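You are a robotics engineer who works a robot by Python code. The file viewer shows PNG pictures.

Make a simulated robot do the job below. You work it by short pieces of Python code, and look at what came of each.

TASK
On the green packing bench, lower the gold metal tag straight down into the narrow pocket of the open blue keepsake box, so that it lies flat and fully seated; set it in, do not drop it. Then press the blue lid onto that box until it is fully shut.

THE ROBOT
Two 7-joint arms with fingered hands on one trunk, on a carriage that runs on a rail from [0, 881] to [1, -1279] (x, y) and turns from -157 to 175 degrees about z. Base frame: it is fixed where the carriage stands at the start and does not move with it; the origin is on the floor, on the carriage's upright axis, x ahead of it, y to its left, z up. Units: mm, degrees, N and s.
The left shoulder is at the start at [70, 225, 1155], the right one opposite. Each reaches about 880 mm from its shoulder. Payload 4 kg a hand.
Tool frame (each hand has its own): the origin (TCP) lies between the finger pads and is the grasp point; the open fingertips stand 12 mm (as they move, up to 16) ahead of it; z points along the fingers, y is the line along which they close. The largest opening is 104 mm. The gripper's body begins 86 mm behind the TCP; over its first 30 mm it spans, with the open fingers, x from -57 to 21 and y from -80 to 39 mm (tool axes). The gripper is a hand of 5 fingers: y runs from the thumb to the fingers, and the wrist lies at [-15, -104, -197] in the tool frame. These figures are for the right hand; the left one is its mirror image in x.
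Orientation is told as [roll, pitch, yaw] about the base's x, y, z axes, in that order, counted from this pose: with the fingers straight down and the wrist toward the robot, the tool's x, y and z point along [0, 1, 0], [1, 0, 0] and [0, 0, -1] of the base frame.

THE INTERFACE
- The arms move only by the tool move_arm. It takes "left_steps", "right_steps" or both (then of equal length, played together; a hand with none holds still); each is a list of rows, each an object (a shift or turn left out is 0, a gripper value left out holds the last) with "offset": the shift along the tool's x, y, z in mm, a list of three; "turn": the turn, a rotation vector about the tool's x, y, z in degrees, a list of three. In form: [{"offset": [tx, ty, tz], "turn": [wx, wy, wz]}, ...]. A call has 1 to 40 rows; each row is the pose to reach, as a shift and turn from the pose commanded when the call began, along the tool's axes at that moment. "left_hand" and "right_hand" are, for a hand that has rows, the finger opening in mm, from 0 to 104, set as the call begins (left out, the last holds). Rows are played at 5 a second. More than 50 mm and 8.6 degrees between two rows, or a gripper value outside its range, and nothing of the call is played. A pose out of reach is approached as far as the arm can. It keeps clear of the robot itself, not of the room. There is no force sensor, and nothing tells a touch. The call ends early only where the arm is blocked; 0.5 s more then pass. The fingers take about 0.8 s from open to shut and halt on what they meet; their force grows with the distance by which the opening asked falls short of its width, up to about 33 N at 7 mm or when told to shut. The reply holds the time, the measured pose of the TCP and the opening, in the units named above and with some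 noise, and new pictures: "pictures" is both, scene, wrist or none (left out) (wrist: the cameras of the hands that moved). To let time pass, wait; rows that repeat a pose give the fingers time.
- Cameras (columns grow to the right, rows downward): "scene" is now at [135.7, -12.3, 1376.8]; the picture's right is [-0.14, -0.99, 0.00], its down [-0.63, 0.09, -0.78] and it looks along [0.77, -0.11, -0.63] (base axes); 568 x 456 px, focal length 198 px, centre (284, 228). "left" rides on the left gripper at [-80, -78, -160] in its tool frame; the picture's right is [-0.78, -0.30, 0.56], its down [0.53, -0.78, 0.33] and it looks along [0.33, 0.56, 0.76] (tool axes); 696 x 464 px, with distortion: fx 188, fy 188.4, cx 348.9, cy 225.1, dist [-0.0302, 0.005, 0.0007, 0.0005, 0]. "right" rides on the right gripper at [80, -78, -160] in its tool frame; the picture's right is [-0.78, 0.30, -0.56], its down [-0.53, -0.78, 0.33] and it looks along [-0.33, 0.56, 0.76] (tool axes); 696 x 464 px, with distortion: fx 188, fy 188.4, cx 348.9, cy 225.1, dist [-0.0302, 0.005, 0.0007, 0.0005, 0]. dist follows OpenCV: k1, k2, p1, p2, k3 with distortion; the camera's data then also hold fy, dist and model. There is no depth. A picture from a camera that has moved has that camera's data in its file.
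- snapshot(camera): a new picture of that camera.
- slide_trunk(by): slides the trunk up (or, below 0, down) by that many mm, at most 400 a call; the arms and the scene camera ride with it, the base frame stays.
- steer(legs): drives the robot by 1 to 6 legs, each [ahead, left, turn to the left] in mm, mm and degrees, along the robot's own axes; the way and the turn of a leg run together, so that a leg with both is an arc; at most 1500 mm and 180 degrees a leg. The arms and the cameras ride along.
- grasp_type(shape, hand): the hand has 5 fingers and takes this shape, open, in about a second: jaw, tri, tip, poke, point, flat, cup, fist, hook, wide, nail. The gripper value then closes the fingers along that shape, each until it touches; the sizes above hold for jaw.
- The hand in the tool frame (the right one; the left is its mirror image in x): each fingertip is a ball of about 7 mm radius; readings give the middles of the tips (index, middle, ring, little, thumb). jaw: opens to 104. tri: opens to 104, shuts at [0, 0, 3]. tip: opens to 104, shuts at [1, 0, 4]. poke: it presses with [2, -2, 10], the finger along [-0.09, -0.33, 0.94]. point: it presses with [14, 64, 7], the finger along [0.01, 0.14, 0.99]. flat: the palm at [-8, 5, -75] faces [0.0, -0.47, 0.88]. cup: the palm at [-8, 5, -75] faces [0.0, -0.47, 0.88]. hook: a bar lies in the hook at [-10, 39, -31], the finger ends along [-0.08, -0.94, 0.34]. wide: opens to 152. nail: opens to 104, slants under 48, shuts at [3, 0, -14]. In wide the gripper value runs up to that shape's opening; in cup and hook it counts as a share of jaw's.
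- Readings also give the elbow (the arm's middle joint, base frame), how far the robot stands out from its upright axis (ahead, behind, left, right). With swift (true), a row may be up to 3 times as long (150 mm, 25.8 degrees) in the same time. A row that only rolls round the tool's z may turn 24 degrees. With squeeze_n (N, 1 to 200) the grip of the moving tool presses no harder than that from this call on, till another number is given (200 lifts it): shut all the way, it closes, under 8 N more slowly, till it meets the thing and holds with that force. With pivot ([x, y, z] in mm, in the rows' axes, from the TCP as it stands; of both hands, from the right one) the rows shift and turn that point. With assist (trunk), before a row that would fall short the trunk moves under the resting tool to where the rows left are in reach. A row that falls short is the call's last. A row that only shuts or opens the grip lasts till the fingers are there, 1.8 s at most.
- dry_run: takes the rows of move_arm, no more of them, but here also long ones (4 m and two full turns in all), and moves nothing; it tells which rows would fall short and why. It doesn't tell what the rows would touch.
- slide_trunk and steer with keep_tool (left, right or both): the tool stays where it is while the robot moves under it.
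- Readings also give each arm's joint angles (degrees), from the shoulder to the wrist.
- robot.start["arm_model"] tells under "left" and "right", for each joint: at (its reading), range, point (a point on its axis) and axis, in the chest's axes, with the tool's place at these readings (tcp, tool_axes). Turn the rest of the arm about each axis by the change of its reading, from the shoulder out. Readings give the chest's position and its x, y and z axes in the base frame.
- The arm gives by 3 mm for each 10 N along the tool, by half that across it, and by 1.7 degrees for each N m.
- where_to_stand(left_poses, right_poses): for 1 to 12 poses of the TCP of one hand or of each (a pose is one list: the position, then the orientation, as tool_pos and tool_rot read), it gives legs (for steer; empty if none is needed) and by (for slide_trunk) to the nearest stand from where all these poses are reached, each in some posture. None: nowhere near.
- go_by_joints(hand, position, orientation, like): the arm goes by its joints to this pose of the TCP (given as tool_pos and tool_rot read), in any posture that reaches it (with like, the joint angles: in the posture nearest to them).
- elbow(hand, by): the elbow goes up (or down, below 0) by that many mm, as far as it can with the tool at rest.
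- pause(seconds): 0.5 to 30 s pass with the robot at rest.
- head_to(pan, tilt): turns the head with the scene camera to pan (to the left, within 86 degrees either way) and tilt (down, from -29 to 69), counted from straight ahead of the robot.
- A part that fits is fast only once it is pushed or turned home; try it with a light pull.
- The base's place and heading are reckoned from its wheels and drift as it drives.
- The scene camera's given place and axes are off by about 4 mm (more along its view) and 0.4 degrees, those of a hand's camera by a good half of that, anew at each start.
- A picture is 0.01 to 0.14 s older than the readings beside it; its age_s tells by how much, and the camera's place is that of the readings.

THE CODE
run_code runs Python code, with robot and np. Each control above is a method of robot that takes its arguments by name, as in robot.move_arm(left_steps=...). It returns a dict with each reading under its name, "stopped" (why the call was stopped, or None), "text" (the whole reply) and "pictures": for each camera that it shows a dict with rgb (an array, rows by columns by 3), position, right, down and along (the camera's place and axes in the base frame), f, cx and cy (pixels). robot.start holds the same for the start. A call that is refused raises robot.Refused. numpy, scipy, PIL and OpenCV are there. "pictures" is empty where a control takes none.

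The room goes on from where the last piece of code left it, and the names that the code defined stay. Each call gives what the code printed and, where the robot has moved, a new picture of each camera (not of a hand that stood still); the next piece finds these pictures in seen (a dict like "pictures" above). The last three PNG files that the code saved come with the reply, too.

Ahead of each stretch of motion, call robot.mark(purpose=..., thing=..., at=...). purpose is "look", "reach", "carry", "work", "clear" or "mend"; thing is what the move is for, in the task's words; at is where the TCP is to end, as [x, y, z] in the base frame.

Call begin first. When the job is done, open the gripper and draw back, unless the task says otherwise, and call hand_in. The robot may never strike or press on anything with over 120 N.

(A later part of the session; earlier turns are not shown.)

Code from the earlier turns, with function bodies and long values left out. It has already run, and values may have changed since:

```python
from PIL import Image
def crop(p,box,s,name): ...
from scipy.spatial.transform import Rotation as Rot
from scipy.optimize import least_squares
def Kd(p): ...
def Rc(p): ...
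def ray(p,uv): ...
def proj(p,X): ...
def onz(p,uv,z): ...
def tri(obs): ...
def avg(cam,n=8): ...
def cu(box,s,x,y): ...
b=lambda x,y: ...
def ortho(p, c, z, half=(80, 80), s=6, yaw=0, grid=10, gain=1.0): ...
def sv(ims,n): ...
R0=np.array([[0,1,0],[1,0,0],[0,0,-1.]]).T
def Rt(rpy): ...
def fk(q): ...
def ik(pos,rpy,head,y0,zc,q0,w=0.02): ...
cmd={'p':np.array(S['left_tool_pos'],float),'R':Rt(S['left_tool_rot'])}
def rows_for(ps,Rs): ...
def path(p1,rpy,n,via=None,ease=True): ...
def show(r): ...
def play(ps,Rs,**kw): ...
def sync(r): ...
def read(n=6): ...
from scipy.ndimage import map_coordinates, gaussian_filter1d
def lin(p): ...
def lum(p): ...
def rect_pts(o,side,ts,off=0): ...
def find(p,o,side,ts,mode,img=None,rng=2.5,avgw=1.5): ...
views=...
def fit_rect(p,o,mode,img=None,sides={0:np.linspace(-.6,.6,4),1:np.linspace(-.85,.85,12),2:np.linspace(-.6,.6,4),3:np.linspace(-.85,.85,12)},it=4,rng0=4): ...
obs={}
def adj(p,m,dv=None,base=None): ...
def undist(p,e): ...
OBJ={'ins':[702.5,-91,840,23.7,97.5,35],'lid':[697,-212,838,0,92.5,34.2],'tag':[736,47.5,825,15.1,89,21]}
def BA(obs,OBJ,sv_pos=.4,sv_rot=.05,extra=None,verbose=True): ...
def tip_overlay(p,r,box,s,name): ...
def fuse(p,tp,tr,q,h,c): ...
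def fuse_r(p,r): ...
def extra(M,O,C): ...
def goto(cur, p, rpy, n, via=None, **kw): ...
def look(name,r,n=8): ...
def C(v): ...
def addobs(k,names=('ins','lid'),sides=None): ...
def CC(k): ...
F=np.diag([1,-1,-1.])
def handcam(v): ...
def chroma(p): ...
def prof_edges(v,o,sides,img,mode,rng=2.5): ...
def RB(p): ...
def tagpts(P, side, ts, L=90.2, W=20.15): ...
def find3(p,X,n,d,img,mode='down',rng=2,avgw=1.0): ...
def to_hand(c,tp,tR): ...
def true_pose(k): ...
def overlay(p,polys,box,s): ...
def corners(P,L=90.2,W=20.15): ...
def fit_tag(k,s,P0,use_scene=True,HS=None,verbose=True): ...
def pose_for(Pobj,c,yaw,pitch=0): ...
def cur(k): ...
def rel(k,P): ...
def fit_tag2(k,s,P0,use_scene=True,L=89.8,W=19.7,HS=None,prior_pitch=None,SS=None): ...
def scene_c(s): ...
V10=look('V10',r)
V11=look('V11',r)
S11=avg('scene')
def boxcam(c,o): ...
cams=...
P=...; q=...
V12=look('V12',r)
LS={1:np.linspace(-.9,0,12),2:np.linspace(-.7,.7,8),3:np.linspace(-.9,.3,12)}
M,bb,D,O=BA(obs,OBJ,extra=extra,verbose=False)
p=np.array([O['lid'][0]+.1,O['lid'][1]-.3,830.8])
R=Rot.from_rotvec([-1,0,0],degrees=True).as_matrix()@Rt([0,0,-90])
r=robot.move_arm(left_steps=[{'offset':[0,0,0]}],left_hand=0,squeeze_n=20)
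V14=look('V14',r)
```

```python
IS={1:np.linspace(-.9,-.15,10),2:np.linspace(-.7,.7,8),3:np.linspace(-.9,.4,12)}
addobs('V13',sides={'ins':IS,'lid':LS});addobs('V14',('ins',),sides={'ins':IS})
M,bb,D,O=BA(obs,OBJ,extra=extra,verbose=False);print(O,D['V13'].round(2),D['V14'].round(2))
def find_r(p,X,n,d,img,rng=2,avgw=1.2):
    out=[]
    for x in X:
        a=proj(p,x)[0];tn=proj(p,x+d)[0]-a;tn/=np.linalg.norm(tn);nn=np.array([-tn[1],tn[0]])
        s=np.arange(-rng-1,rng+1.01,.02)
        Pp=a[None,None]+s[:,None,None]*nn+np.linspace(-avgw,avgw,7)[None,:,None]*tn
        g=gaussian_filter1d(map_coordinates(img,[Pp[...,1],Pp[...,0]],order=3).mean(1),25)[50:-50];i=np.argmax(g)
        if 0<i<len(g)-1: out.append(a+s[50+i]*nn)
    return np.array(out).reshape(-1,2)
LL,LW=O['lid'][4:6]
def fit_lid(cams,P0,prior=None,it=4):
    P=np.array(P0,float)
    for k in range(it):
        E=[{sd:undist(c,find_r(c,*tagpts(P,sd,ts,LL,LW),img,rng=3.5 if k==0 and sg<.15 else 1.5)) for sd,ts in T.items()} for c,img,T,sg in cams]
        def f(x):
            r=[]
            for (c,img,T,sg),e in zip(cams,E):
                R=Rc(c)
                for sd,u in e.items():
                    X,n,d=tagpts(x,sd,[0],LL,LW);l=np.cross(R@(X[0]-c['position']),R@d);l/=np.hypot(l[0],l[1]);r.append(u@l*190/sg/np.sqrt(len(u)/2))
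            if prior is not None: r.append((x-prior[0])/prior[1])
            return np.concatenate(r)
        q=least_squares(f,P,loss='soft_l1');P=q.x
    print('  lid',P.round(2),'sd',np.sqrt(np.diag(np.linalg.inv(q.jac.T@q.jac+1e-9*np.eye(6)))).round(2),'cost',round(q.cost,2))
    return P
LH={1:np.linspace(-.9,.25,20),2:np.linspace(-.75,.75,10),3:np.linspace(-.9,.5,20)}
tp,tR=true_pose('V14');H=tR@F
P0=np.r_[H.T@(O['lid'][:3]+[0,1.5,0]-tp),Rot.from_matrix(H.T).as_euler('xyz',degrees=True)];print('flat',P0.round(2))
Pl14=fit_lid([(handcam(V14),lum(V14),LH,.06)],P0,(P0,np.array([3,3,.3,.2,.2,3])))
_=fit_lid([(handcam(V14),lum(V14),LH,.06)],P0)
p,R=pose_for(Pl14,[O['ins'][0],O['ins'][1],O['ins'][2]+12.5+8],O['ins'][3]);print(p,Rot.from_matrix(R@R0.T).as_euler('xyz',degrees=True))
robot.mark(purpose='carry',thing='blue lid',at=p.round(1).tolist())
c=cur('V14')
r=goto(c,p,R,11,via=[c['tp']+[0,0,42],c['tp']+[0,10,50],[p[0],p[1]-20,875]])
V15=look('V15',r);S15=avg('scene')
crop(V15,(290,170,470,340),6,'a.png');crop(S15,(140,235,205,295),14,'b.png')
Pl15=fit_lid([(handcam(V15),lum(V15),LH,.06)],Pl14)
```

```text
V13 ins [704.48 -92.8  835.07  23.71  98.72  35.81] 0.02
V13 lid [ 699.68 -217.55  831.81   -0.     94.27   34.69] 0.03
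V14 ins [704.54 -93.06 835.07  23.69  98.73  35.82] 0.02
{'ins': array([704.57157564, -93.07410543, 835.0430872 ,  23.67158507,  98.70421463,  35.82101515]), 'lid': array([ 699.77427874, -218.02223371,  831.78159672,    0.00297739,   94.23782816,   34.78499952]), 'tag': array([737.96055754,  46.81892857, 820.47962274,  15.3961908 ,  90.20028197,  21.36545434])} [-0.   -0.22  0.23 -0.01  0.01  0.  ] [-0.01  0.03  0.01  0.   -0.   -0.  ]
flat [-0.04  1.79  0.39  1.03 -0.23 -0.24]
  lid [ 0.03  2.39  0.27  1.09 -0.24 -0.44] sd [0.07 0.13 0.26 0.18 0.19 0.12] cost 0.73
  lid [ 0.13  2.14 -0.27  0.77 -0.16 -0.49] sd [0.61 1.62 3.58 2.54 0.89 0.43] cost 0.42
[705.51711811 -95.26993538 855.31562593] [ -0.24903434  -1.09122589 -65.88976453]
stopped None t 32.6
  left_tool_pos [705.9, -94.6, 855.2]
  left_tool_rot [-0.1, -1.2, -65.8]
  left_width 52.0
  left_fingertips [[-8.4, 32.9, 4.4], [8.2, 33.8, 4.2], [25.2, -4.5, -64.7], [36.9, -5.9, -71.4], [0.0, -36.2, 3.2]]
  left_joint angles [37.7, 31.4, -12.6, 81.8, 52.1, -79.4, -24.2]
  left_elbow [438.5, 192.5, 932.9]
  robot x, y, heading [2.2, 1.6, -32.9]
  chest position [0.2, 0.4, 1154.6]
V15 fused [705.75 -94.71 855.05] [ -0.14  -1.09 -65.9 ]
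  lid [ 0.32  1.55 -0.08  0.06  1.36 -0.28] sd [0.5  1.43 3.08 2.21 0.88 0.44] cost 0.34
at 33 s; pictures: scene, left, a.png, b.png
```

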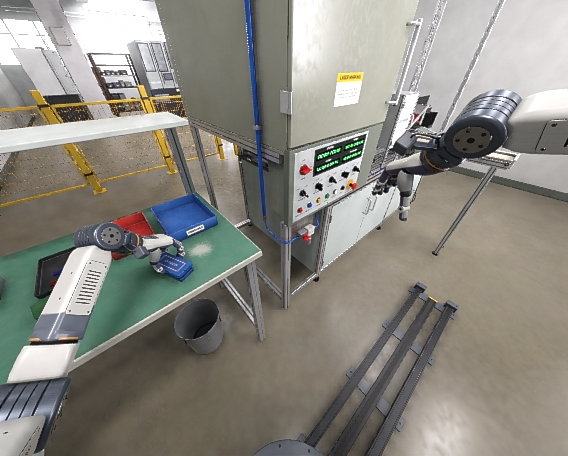

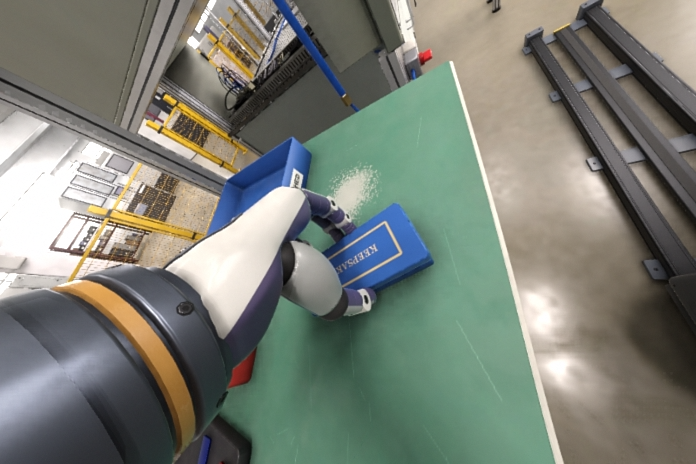

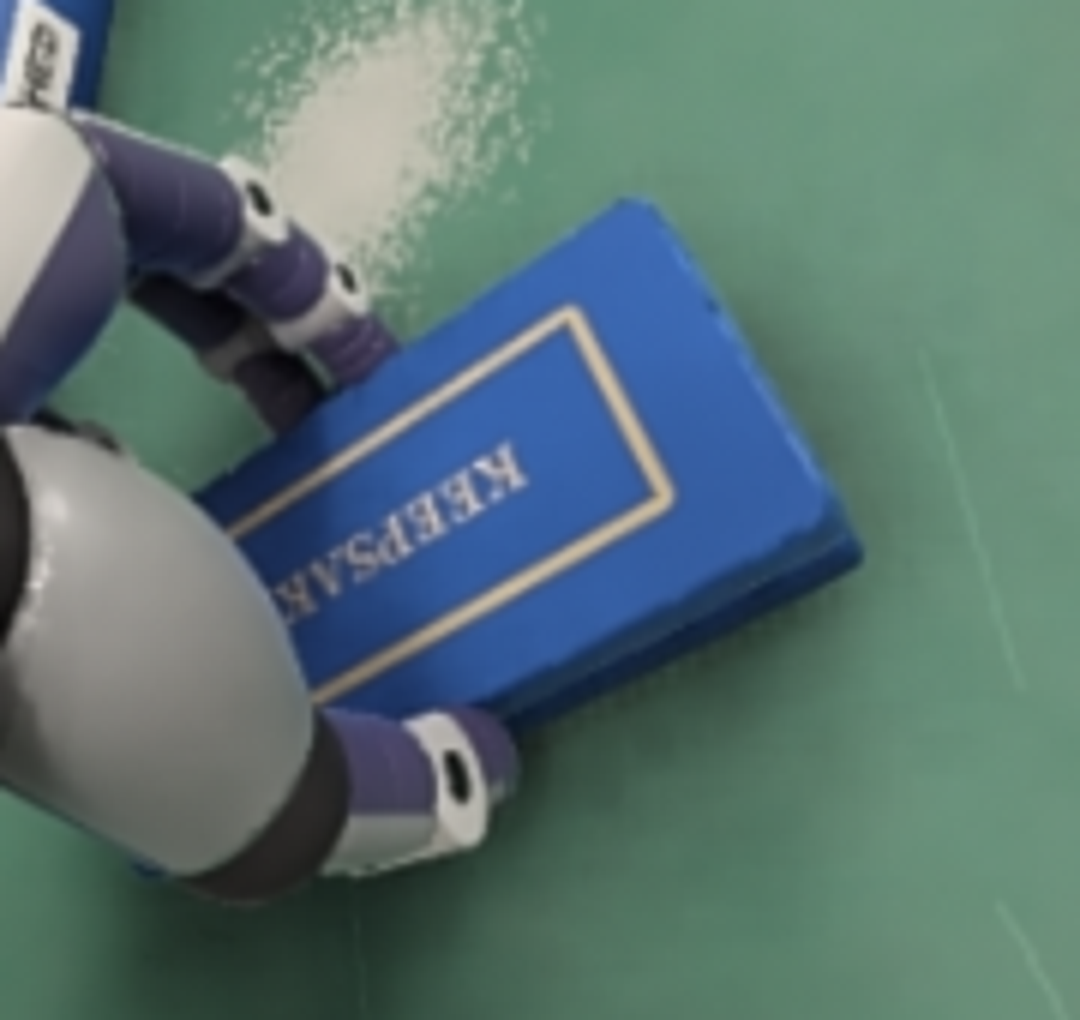

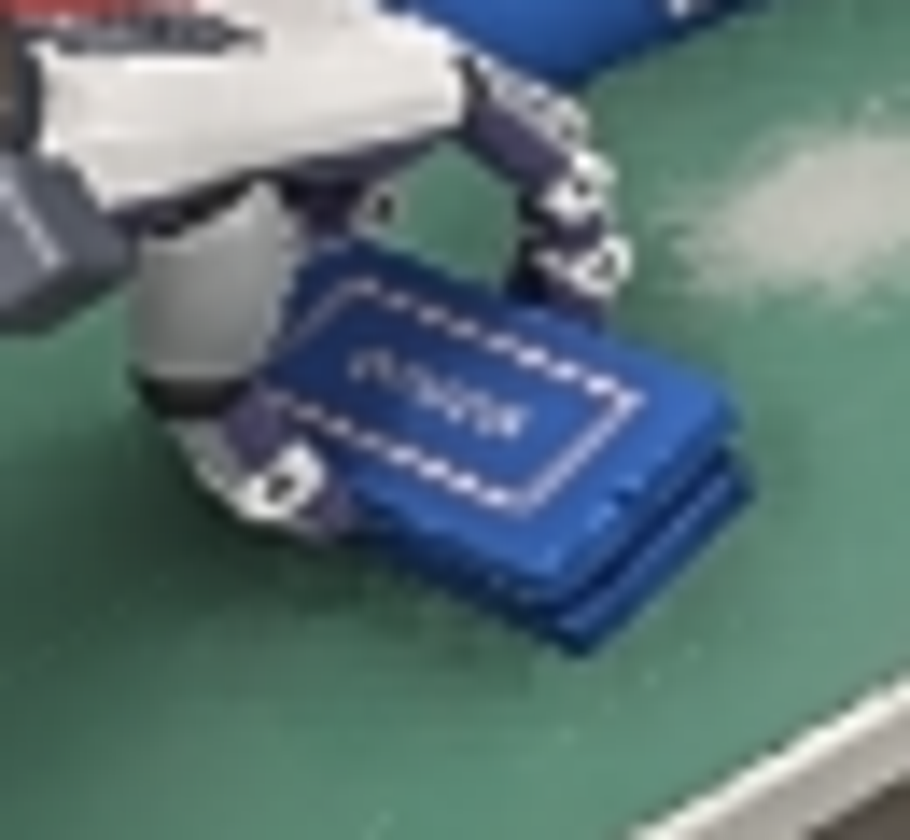

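```python
# locate a hand-camera view against earlier views, by the texture of the bench (plane z=ZB)
ZB=819.4
def bench_pts():
    gx,gy=np.meshgrid(np.arange(575,800,1.0),np.arange(-372,120,1.0),indexing='ij');return gx,gy
def samp(c,img,X):
    K,d=Kd(c);cc=(X-c['position'])@Rc(c).T;x=cc[:,0]/cc[:,2];y=cc[:,1]/cc[:,2];r2=x*x+y*y
    f=1+d[0]*r2+d[1]*r2**2;xd=x*f+2*d[2]*x*y+d[3]*(r2+2*x*x);yd=y*f+d[2]*(r2+2*y*y)+2*d[3]*x*y
    return map_coordinates(img,[K[1,1]*yd+K[1,2],K[0,0]*xd+K[0,2]],order=1,cval=np.nan)
addobs
D['V15']=np.zeros(6)
ims=[ortho(CC(k),(680,-110),ZB,(125,270),2.5,0,grid=0) for k in ['V10','V15']]
Image.fromarray(np.vstack(ims)).save('a.png')
for k in ['S1']: pass
Pw=fit_lid([(scene_c(S11),lum(S11),{s:np.linspace(-.8,.8,10 if s%2 else 4) for s in range(4)},.2)],np.r_[O['lid'][:3],0,0,0],(np.r_[O['lid'][:3],0,0,0],np.array([5,5,.01,.01,.01,5])));print('scene offset on lid',Pw[:3]-O['lid'][:3])
tp,tR=true_pose('V15');sc=to_hand(scene_c(S15),tp,tR)
SL={0:np.linspace(-.7,.3,4),1:np.r_[np.linspace(-.9,-.1,7),np.linspace(.3,.7,3)],2:np.linspace(-.7,.7,5),3:np.linspace(-.9,.9,14)}
Pl15=fit_lid([(handcam(V15),lum(V15),LH,.06),(sc,lum(S15),SL,.15)],Pl14)
print(rel('V15',Pl15))
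sv([overlay(sc,[(corners(Pl15,LL,LW),(255,255,0)),(corners(Pl15,131.5,60),(255,0,0))],(150,246,200,286),18),overlay(handcam(V15),[(corners(Pl15,LL,LW),(255,0,0)),(corners(Pl15,131.5,60),(255,0,0))],(310,195,445,315),6)],'b.png')
```

```text
lid [ 699.7  -218.52  831.78   -0.      0.      0.06] sd [0.66 0.39 0.01 0.01 0.01 0.88] cost 1.78
scene offset on lid [-0.07611973 -0.49677707 -0.00000523]
  lid [ 0.31  1.76  0.39  0.34  0.84 -0.07] sd [0.14 0.25 0.54 0.45 0.35 0.17] cost 4.55
[ 0.73 -0.2  20.36 -0.76  0.98  0.34]
at 33 s; pictures: a.png, b.png
```

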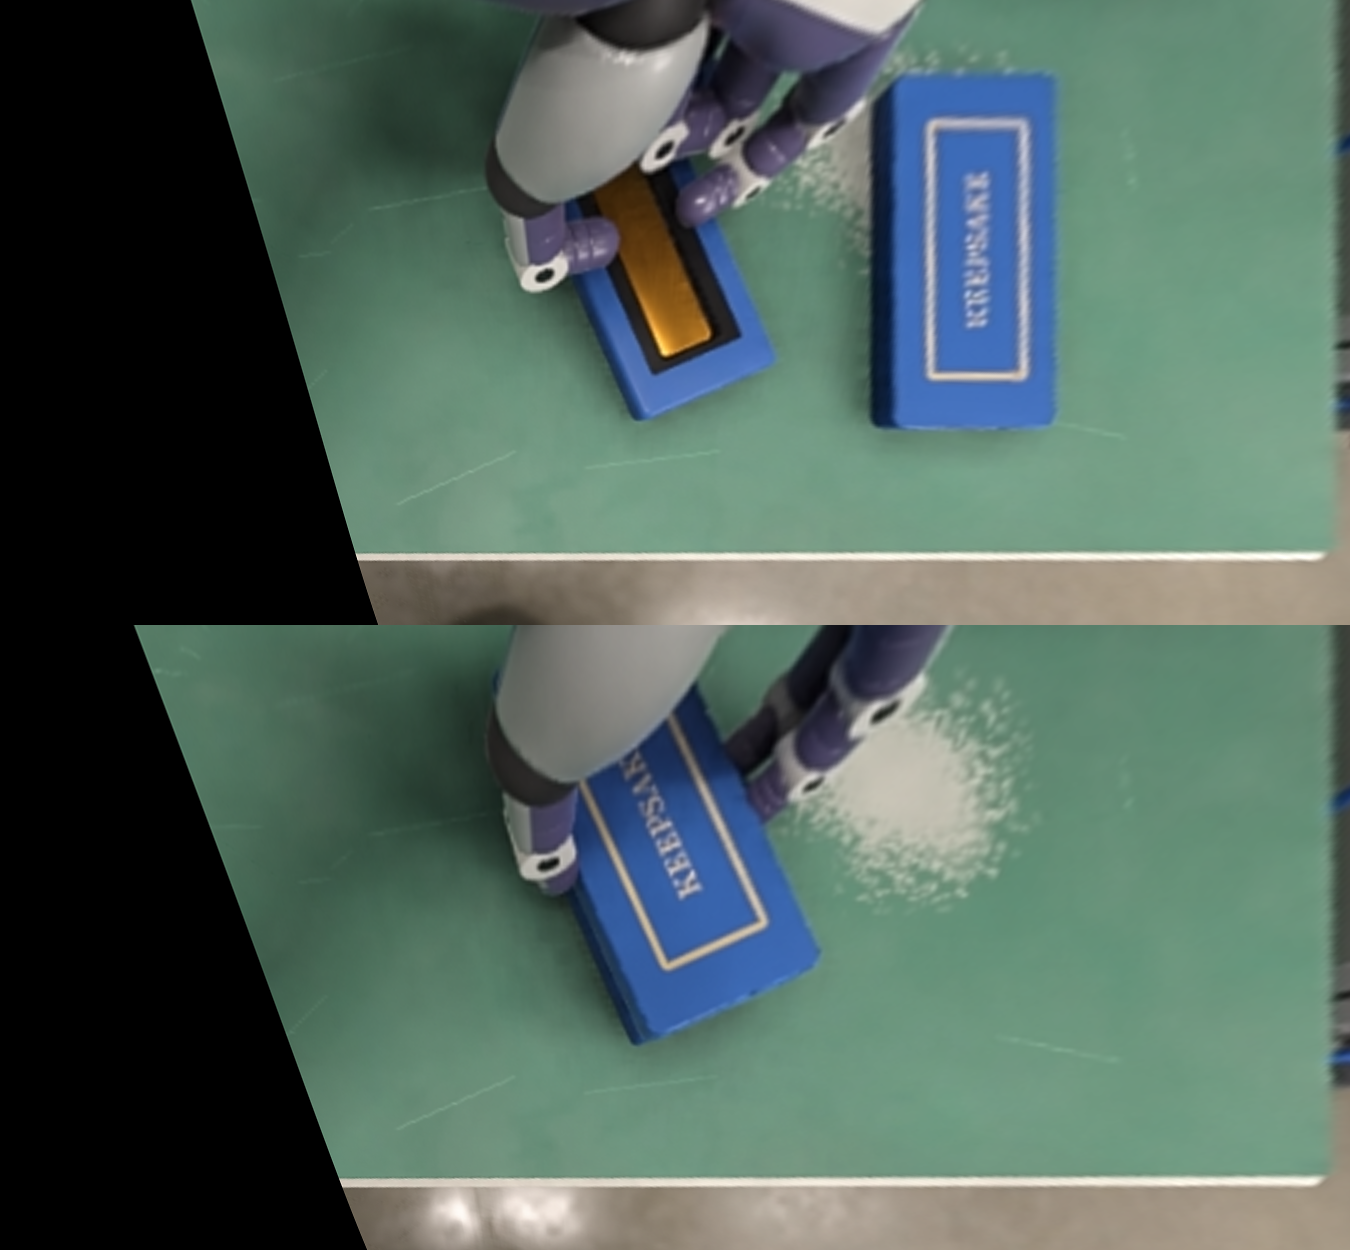

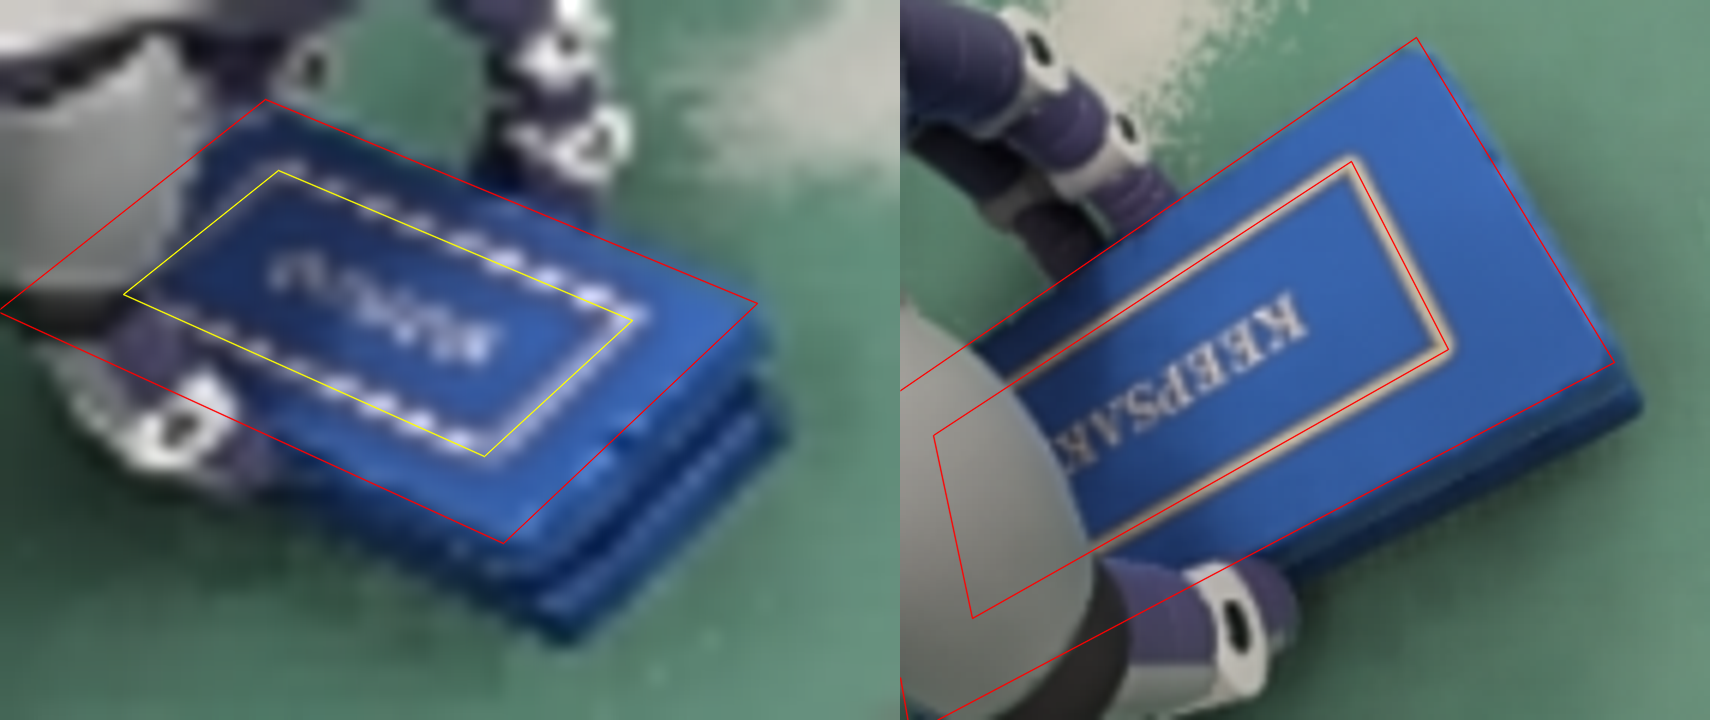

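```python
from scipy.ndimage import gaussian_filter
# patches (base x0,x1,y0,y1) of bench texture seen in both views
def px2b(u,v): return 680+125-v/2.5, -110+270-u/2.5
PAT=[(390,445,525,510),(580,442,730,478),(365,180,470,215),(295,215,360,265),(1075,415,1135,445),(400,535,1300,556),(1110,125,1150,195),(800,175,858,235)]
def patch_pts(b):
    x1,y1=px2b(b[0],b[1]);x0,y0=px2b(b[2],b[3]);st=.5 if (y1-y0)<100 else 1.
    gx,gy=np.meshgrid(np.arange(x0,x1,.5),np.arange(y0,y1,st),indexing='ij');return np.stack([gx,gy,np.full_like(gx,ZB)],-1)
def hp(a): 
    a=gaussian_filter(a,1.6);return a-gaussian_filter(a,8)
def locate(k,refs=('V10','V9','V8'),use=(0,1,2,3,4,5,6),verbose=True):
    v=views[k][0];L=lum(v);Xs=[patch_pts(PAT[i]) for i in use]
    T=[np.mean([hp(samp(CC(j),lum(views[j][0]),X.reshape(-1,3)).reshape(X.shape[:2])) for j in refs],0) for X in Xs]
    def f(d):
        c=adj(v,M['left'],d);r=[]
        for X,t in zip(Xs,T):
            a=hp(np.nan_to_num(samp(c,L,X.reshape(-1,3)).reshape(X.shape[:2]),nan=np.nanmean(L)))[4:-4,4:-4];t=t[4:-4,4:-4]
            r.append((a/a.std()-t/t.std()).ravel()/np.sqrt(a.size)*12)
        return np.r_[np.concatenate(r),d/np.array([.5,.5,.5,.06,.06,.06])]
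    q=least_squares(f,np.zeros(6),diff_step=None,x_scale=[1,1,1,.1,.1,.1],jac='3-point')
    D[k]=q.x
    if verbose: print(k,'located',q.x.round(2),'cost',round(q.cost,1),'from',round(.5*np.sum(f(np.zeros(6))**2),1))
locate('V15')
def lidrel(k,s,P0,SLs=None):
    tp,tR=true_pose(k);sc=to_hand(scene_c(s),tp,tR);v=views[k][0]
    P=fit_lid([(handcam(v),lum(v),LH,.06),(sc,lum(s),SLs or SL,.15)],P0);print('  rel',rel(k,P));return P
Pl15=lidrel('V15',S15,Pl15)
print(rel('V15',Pl14))
Pl15h=fit_lid([(handcam(V15),lum(V15),LH,.06)],Pl14,(Pl14,np.array([2,2,.5,1,2,2])));print(rel('V15',Pl15h))
sv([ortho(CC(k),O['ins'][:2],ZB,(85,50),6,O['ins'][3],grid=5,gain=1.6) for k in ['V10','V15']],'a.png')
```

```text
V15 located [-0.15 -0.5   0.61 -0.02  0.03 -0.03] cost 143.7 from 206.5
  lid [ 0.39  1.59 -0.01  0.06  0.93 -0.1 ] sd [0.14 0.25 0.54 0.45 0.34 0.17] cost 2.09
  rel [ 0.52 -0.85 20.65 -1.05  1.03  0.29]
[ 0.16 -0.05 20.91 -0.02 -0.14 -0.03]
  lid [ 0.24  1.77  0.39  0.43  1.22 -0.22] sd [0.12 0.23 0.49 0.4  0.47 0.22] cost 0.88
[ 0.38 -0.66 21.04 -0.68  1.32  0.16]
at 33 s; pictures: a.png
```

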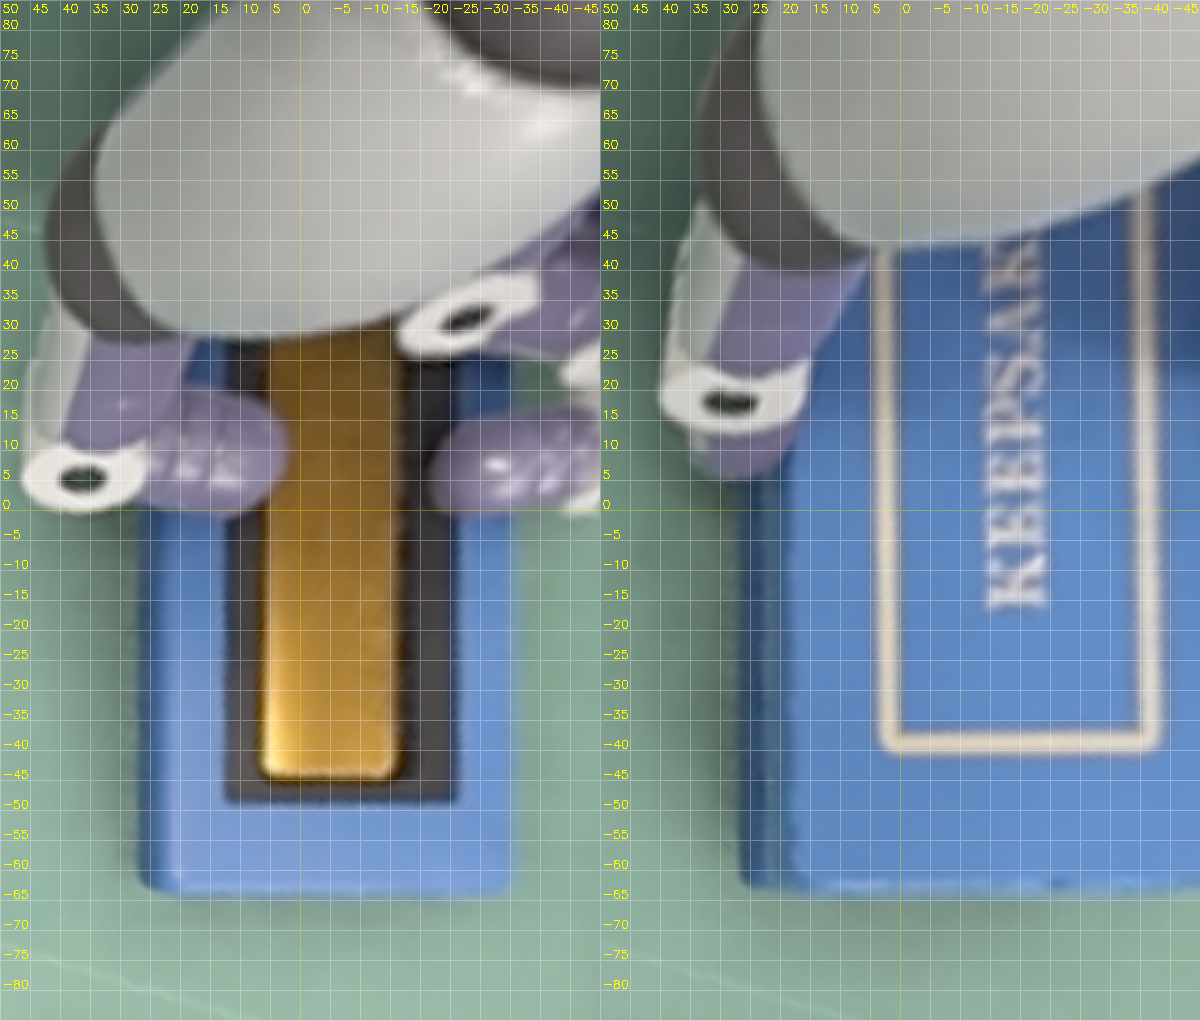

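```python
Pl=np.array([.33,1.7,.2,.25,1.0,-.15])
p,R=pose_for(Pl,[O['ins'][0],O['ins'][1],O['ins'][2]+13.3],O['ins'][3]);print(p)
robot.mark(purpose='carry',thing='blue lid',at=p.round(1).tolist())
r=goto(cur('V15'),p,R,3)
V16=look('V16',r);S16=avg('scene');locate('V16')
Pl16=lidrel('V16',S16,Pl)
print(rel('V16',Pl))
crop(V16,(290,170,470,340),6,'a.png');crop(S16,(140,235,205,295),14,'b.png')
```

```text
[704.95989805 -94.76194768 848.14485938]
stopped None t 33.6
  left_tool_pos [704.9, -95.1, 847.9]
  left_tool_rot [0.8, -0.4, -66.4]
  left_width 52.0
  left_fingertips [[-8.4, 32.9, 4.4], [8.2, 33.8, 4.2], [25.2, -4.5, -64.7], [36.9, -5.9, -71.4], [0.0, -36.2, 3.2]]
  left_joint angles [37.4, 31.3, -13.4, 81.7, 51.4, -78.8, -24.8]
  left_elbow [435.0, 192.1, 932.8]
  robot x, y, heading [2.2, 1.6, -32.9]
  chest position [0.3, 0.5, 1154.5]
V16 fused [705.15 -95.55 847.76] [  0.81  -0.37 -66.46]
V16 located [-0.23  0.15  0.02  0.04  0.03 -0.08] cost 145.0 from 173.1
  lid [ 0.36  1.52 -0.18 -0.01  1.26 -0.22] sd [0.14 0.28 0.6  0.49 0.36 0.18] cost 2.63
  rel [-0.07 -0.66 12.6  -0.33  0.37 -0.39]
[-0.11 -0.48 12.98 -0.07  0.11 -0.32]
at 34 s; pictures: scene, left, a.png, b.png
```

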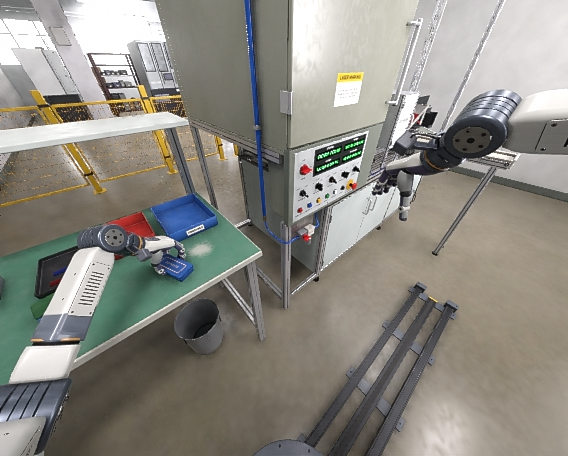

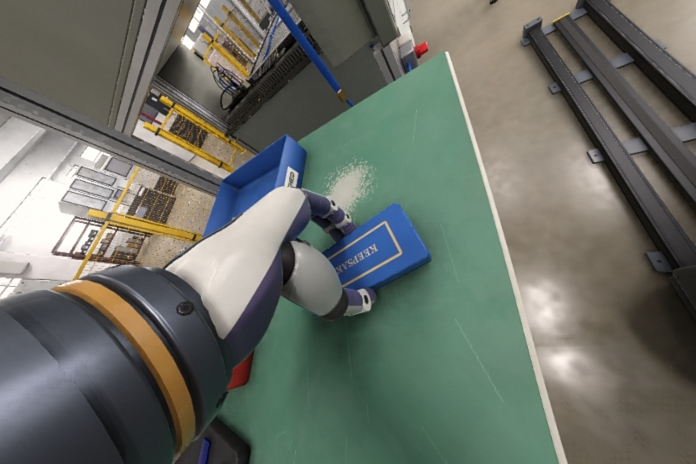

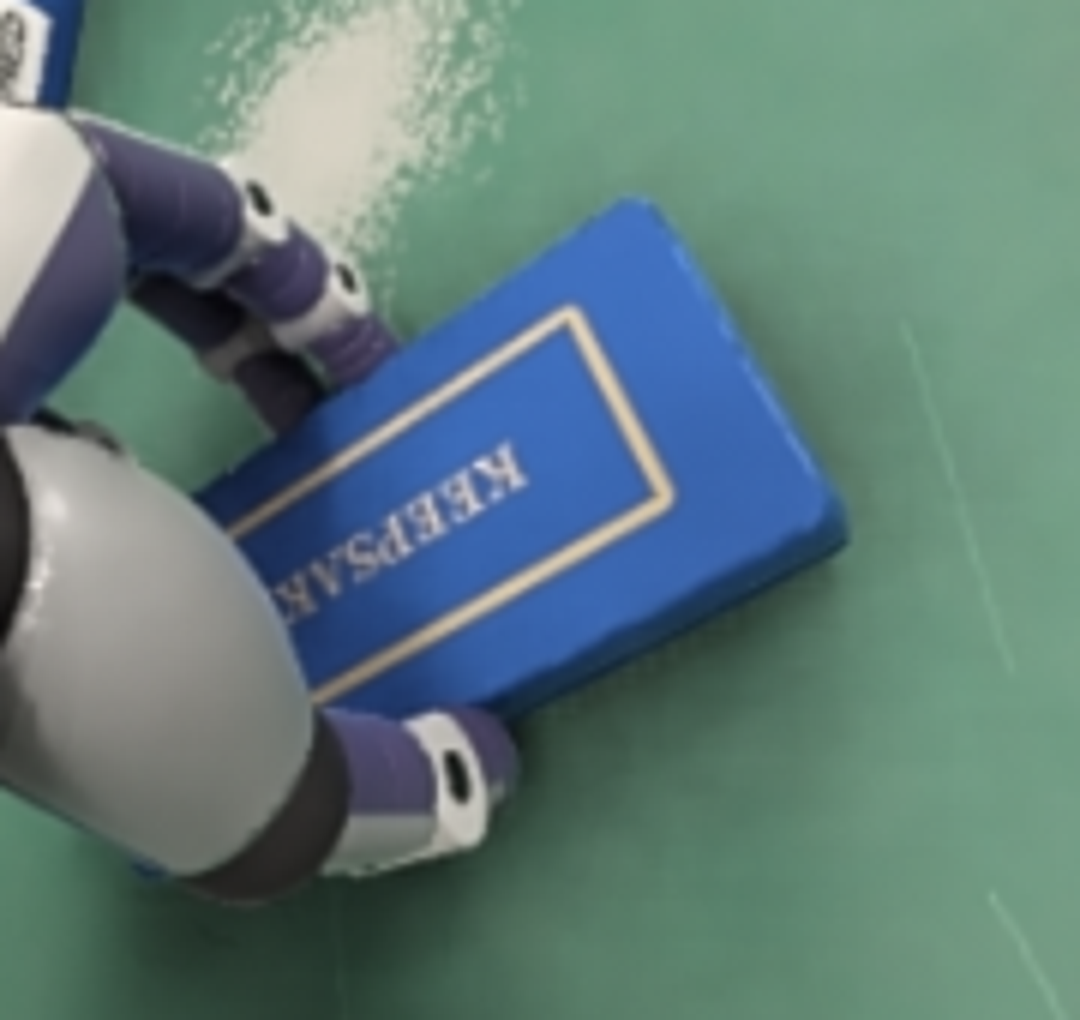

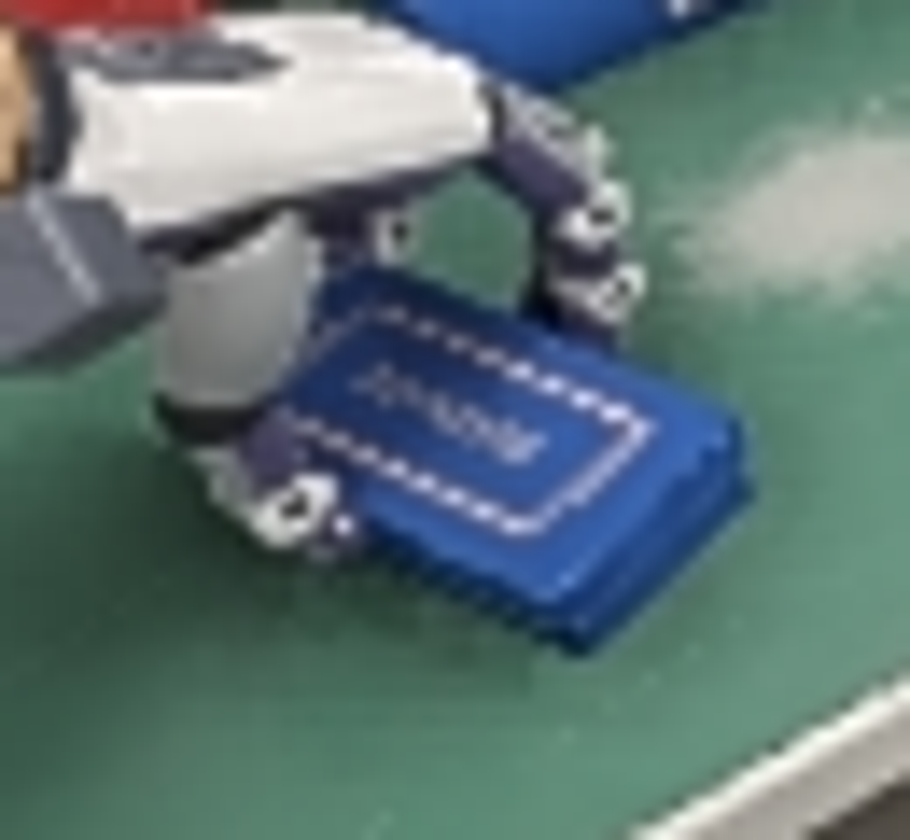

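```python
Pl=np.array([.34,1.62,.05,.15,1.1,-.18])
p,R=pose_for(Pl,[O['ins'][0],O['ins'][1],O['ins'][2]+0.5],O['ins'][3]);print(p)
robot.mark(purpose='work',thing='blue lid',at=p.round(1).tolist())
c=cur('V16');cmd['p']=c['tp'].copy();cmd['R']=c['tR'].copy()
zs=np.linspace(c['tp'][2]-.7,p[2],6)
r=play([np.array([p[0],p[1],z]) for z in zs],[R]*6)
V17=look('V17',r);S17=avg('scene');locate('V17')
Pl17=lidrel('V17',S17,Pl)
print(rel('V17',Pl))
crop(V17,(290,170,470,340),6,'a.png');crop(S17,(140,235,205,295),14,'b.png')
```

```text
[704.91668333 -94.69295637 835.49091113]
stopped None t 35.1
  left_tool_pos [704.1, -93.8, 837.4]
  left_tool_rot [1.3, -0.1, -65.9]
  left_width 52.0
  left_fingertips [[-8.4, 32.9, 4.4], [8.2, 33.8, 4.2], [25.2, -4.5, -64.7], [36.9, -5.9, -71.4], [0.1, -35.6, 3.4]]
  left_joint angles [36.4, 31.2, -13.6, 81.5, 50.5, -77.5, -24.8]
  left_elbow [431.4, 194.5, 927.5]
  robot x, y, heading [2.2, 1.6, -32.9]
  chest position [-0.1, 0.5, 1154.6]
V17 fused [704.56 -94.13 836.98] [  1.28  -0.16 -65.95]
V17 located [ 0.16 -0.38  0.17 -0.06  0.06 -0.05] cost 171.7 from 246.7
  lid [ 0.47  1.17 -0.58 -0.6   1.41 -0.28] sd [0.14 0.25 0.54 0.47 0.32 0.16] cost 1.59
  rel [ 0.12 -0.45  1.69 -0.82  0.07  0.05]
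[-0.03 -0.    2.32 -0.07 -0.24  0.15]
at 35 s; pictures: scene, left, a.png, b.png
```

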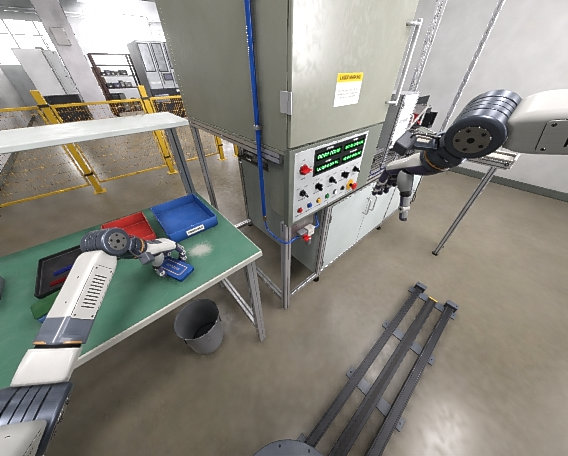

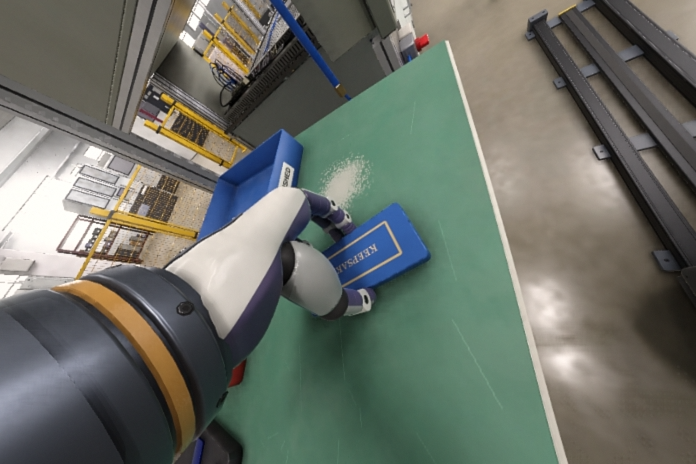

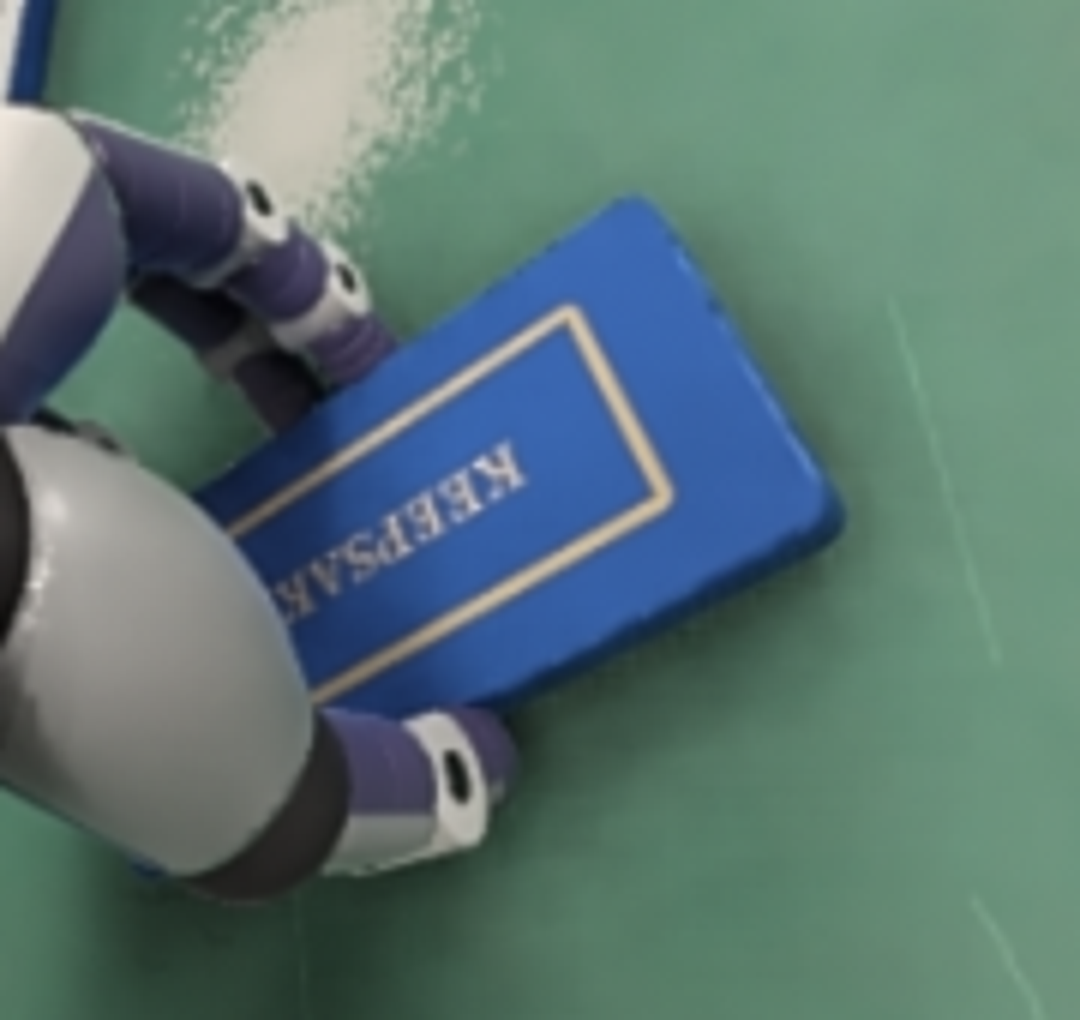

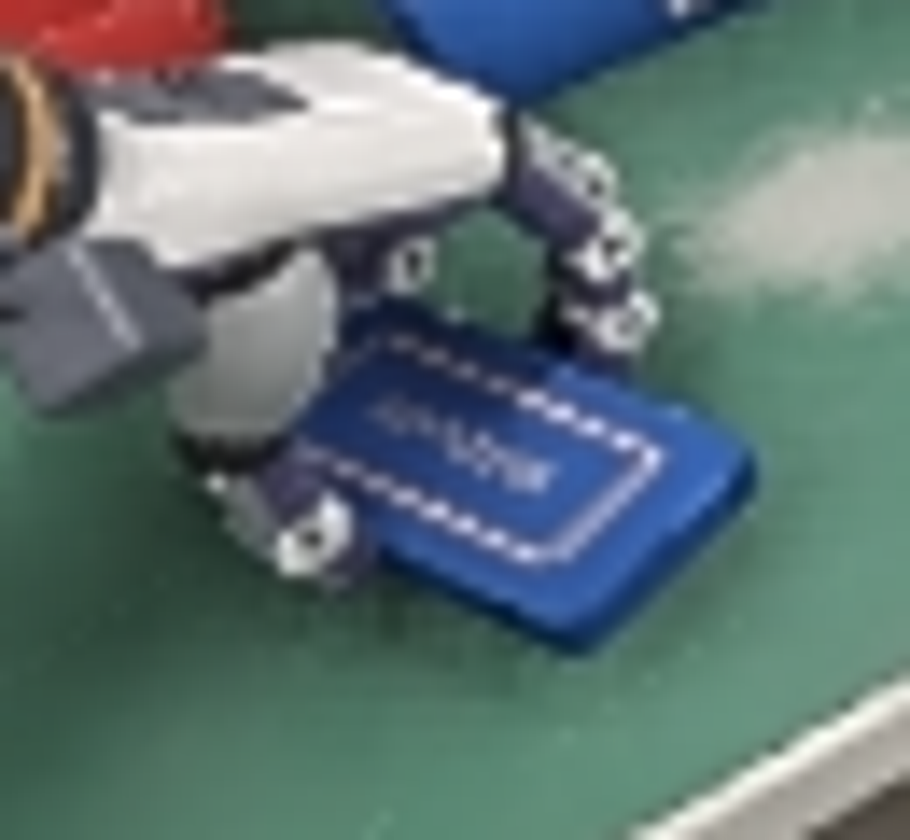

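```python
robot.mark(purpose='work',thing='blue lid',at=[704.8,-94.5,836])
dn=cmd['R'].T@np.array([0,0,-1.])
r=robot.move_arm(left_steps=[{'offset':(dn*d).tolist()} for d in (2,4,6,7.5)]);show(r)
V18=look('V18',r);S18=avg('scene');locate('V18')
Pl18=lidrel('V18',S18,Pl)
print(rel('V18',Pl))
crop(V18,(290,170,470,340),6,'a.png');crop(S18,(140,235,205,295),14,'b.png')
```

```text
stopped None t 36.2
  left_tool_pos [705.4, -94.5, 836.3]
  left_tool_rot [1.4, -0.5, -66.0]
  left_width 51.9
  left_fingertips [[-8.7, 33.2, 3.9], [7.7, 33.0, 3.4], [25.2, -4.5, -64.7], [36.9, -5.9, -71.4], [0.3, -37.0, 3.4]]
  left_joint angles [36.1, 31.1, -13.5, 81.4, 50.4, -76.7, -25.1]
  left_elbow [433.1, 193.1, 926.7]
  robot x, y, heading [2.2, 1.6, -32.9]
  chest position [-1.9, -0.4, 1155.6]
V18 fused [704.61 -95.06 835.78] [  1.49  -0.57 -65.96]
V18 located [-0.    0.06  0.08 -0.01  0.09  0.01] cost 197.7 from 261.7
  lid [ 0.69  1.26  0.39 -0.33  1.79 -0.45] sd [0.14 0.25 0.54 0.46 0.32 0.16] cost 2.24
  rel [ 0.13 -0.64  1.39 -0.95  0.23 -0.05]
[-0.21 -0.28  1.03 -0.48 -0.45  0.22]
at 36 s; pictures: scene, a.png, b.png
```

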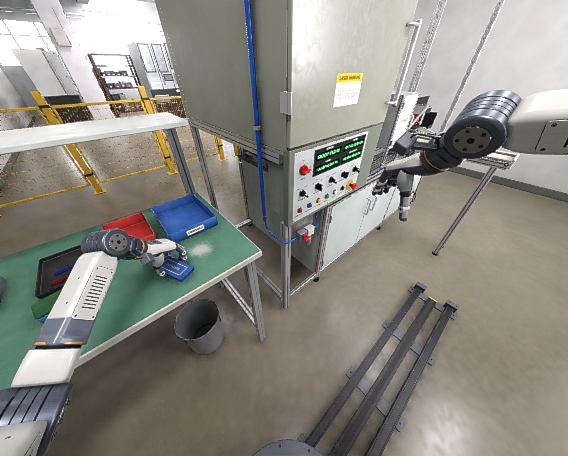

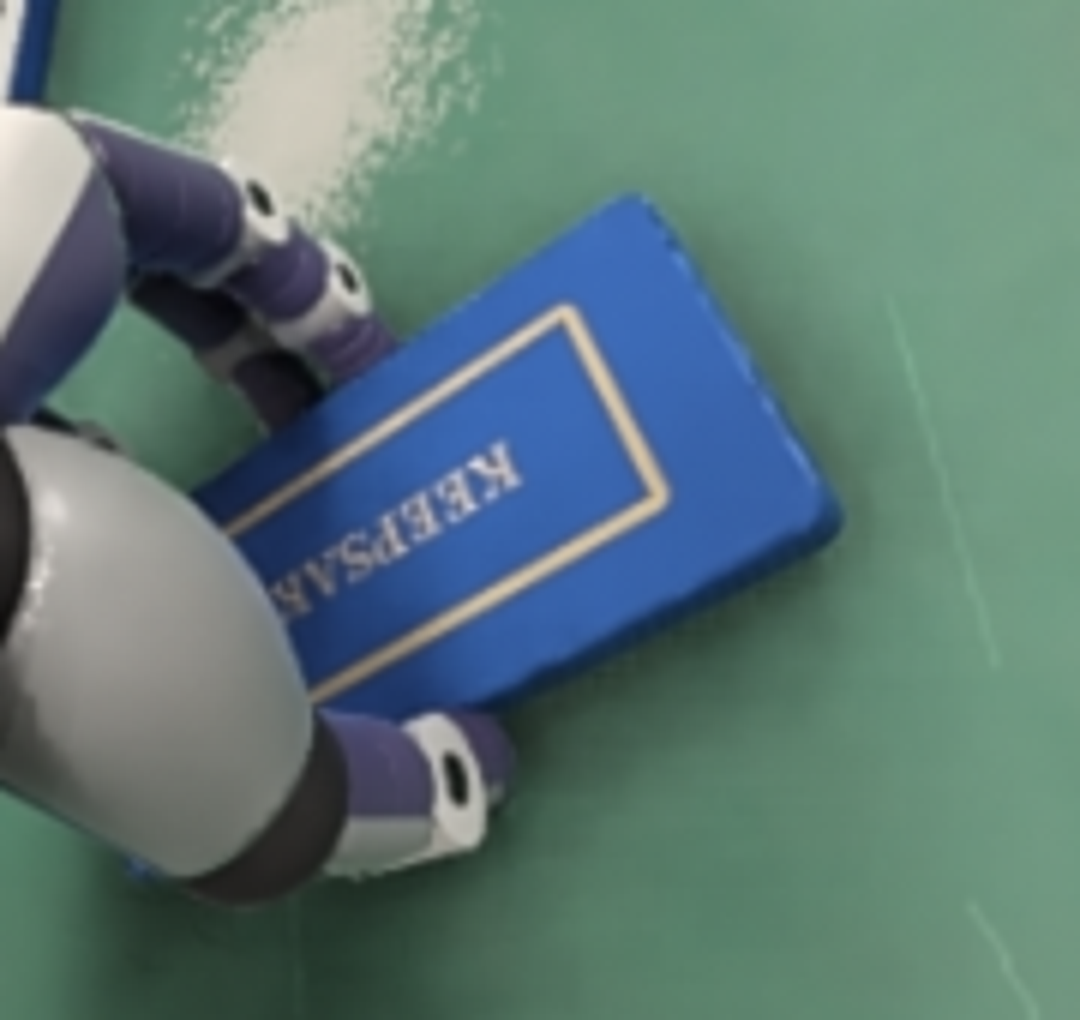

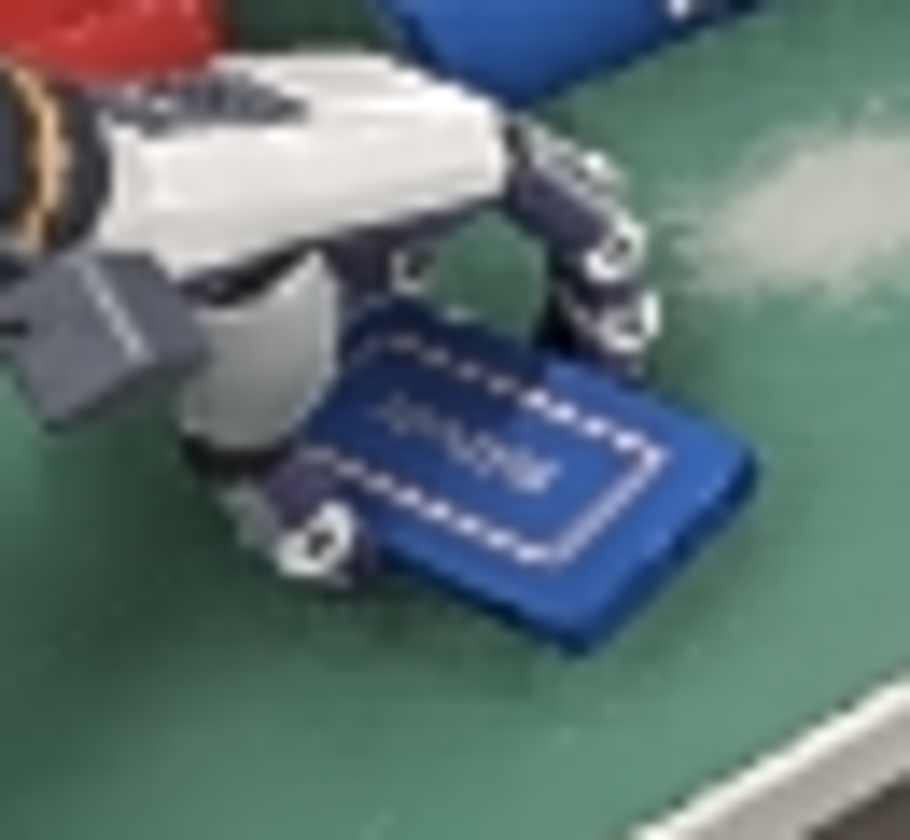

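```python
robot.mark(purpose='work',thing='blue lid',at=[704.8,-94.5,841.5])
r=robot.move_arm(left_steps=[{'offset':(-dn*d).tolist()} for d in (4,8)]);show(r)
r=robot.move_arm(left_steps=[{'offset':(-dn*d).tolist()} for d in (1,3.3,5.5)],squeeze_n=8);show(r)
V19=look('V19',r);S19=avg('scene');locate('V19')
Pl19=lidrel('V19',S19,Pl18)
crop(V19,(290,170,470,340),6,'a.png')
def cr(p,box,s): return np.array(Image.fromarray(p['rgb']).crop(box).resize(((box[2]-box[0])*s,(box[3]-box[1])*s),Image.BICUBIC))
sv([cr(s,(165,258,200,290),16) for s in (S16,S18,S19)],'b.png')
sv([ortho(scene_c(s),O['ins'][:2]+np.array([-55,-24]),ZB,(40,45),6,O['ins'][3],grid=5,gain=1.4) for s in (S16,S18,S19)],'c.png')
```

```text
stopped None t 36.9
  left_tool_pos [705.2, -93.1, 836.2]
  left_tool_rot [1.3, -0.3, -65.9]
  left_width 51.4
  left_fingertips [[-8.7, 33.2, 3.9], [8.6, 33.9, 4.4], [25.3, -4.9, -65.9], [36.9, -5.9, -71.4], [0.3, -37.0, 3.4]]
  left_joint angles [36.3, 31.2, -13.6, 81.6, 50.4, -77.4, -24.7]
  left_elbow [433.7, 189.9, 930.5]
  robot x, y, heading [2.2, 1.6, -32.9]
  chest position [-0.4, -0.7, 1155.6]
stopped None t 37.9
  left_tool_pos [703.4, -93.0, 841.3]
  left_tool_rot [1.3, -0.1, -65.9]
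  left_width 54.2
  left_fingertips [[-9.1, 33.2, 4.0], [8.8, 34.4, 4.3], [25.3, -4.9, -65.9], [36.9, -5.9, -71.4], [0.0, -37.9, 2.0]]
  left_joint angles [36.6, 31.4, -13.6, 81.9, 50.6, -78.0, -24.5]
  left_elbow [433.4, 195.6, 931.1]
  robot x, y, heading [2.2, 1.6, -32.9]
  chest position [-0.2, -0.8, 1155.7]
V19 fused [703.95 -93.61 841.21] [  1.31  -0.11 -66.  ]
V19 located [ 0.27 -0.26 -0.45  0.    0.07 -0.05] cost 221.7 from 267.5
  lid [ 0.31  1.54 -0.39  0.31  0.69 -0.09] sd [0.14 0.26 0.56 0.47 0.33 0.17] cost 1.71
  rel [-0.13  0.89  5.47  0.18 -0.69  0.23]
at 38 s; pictures: scene, left, a.png, b.png, c.png
```

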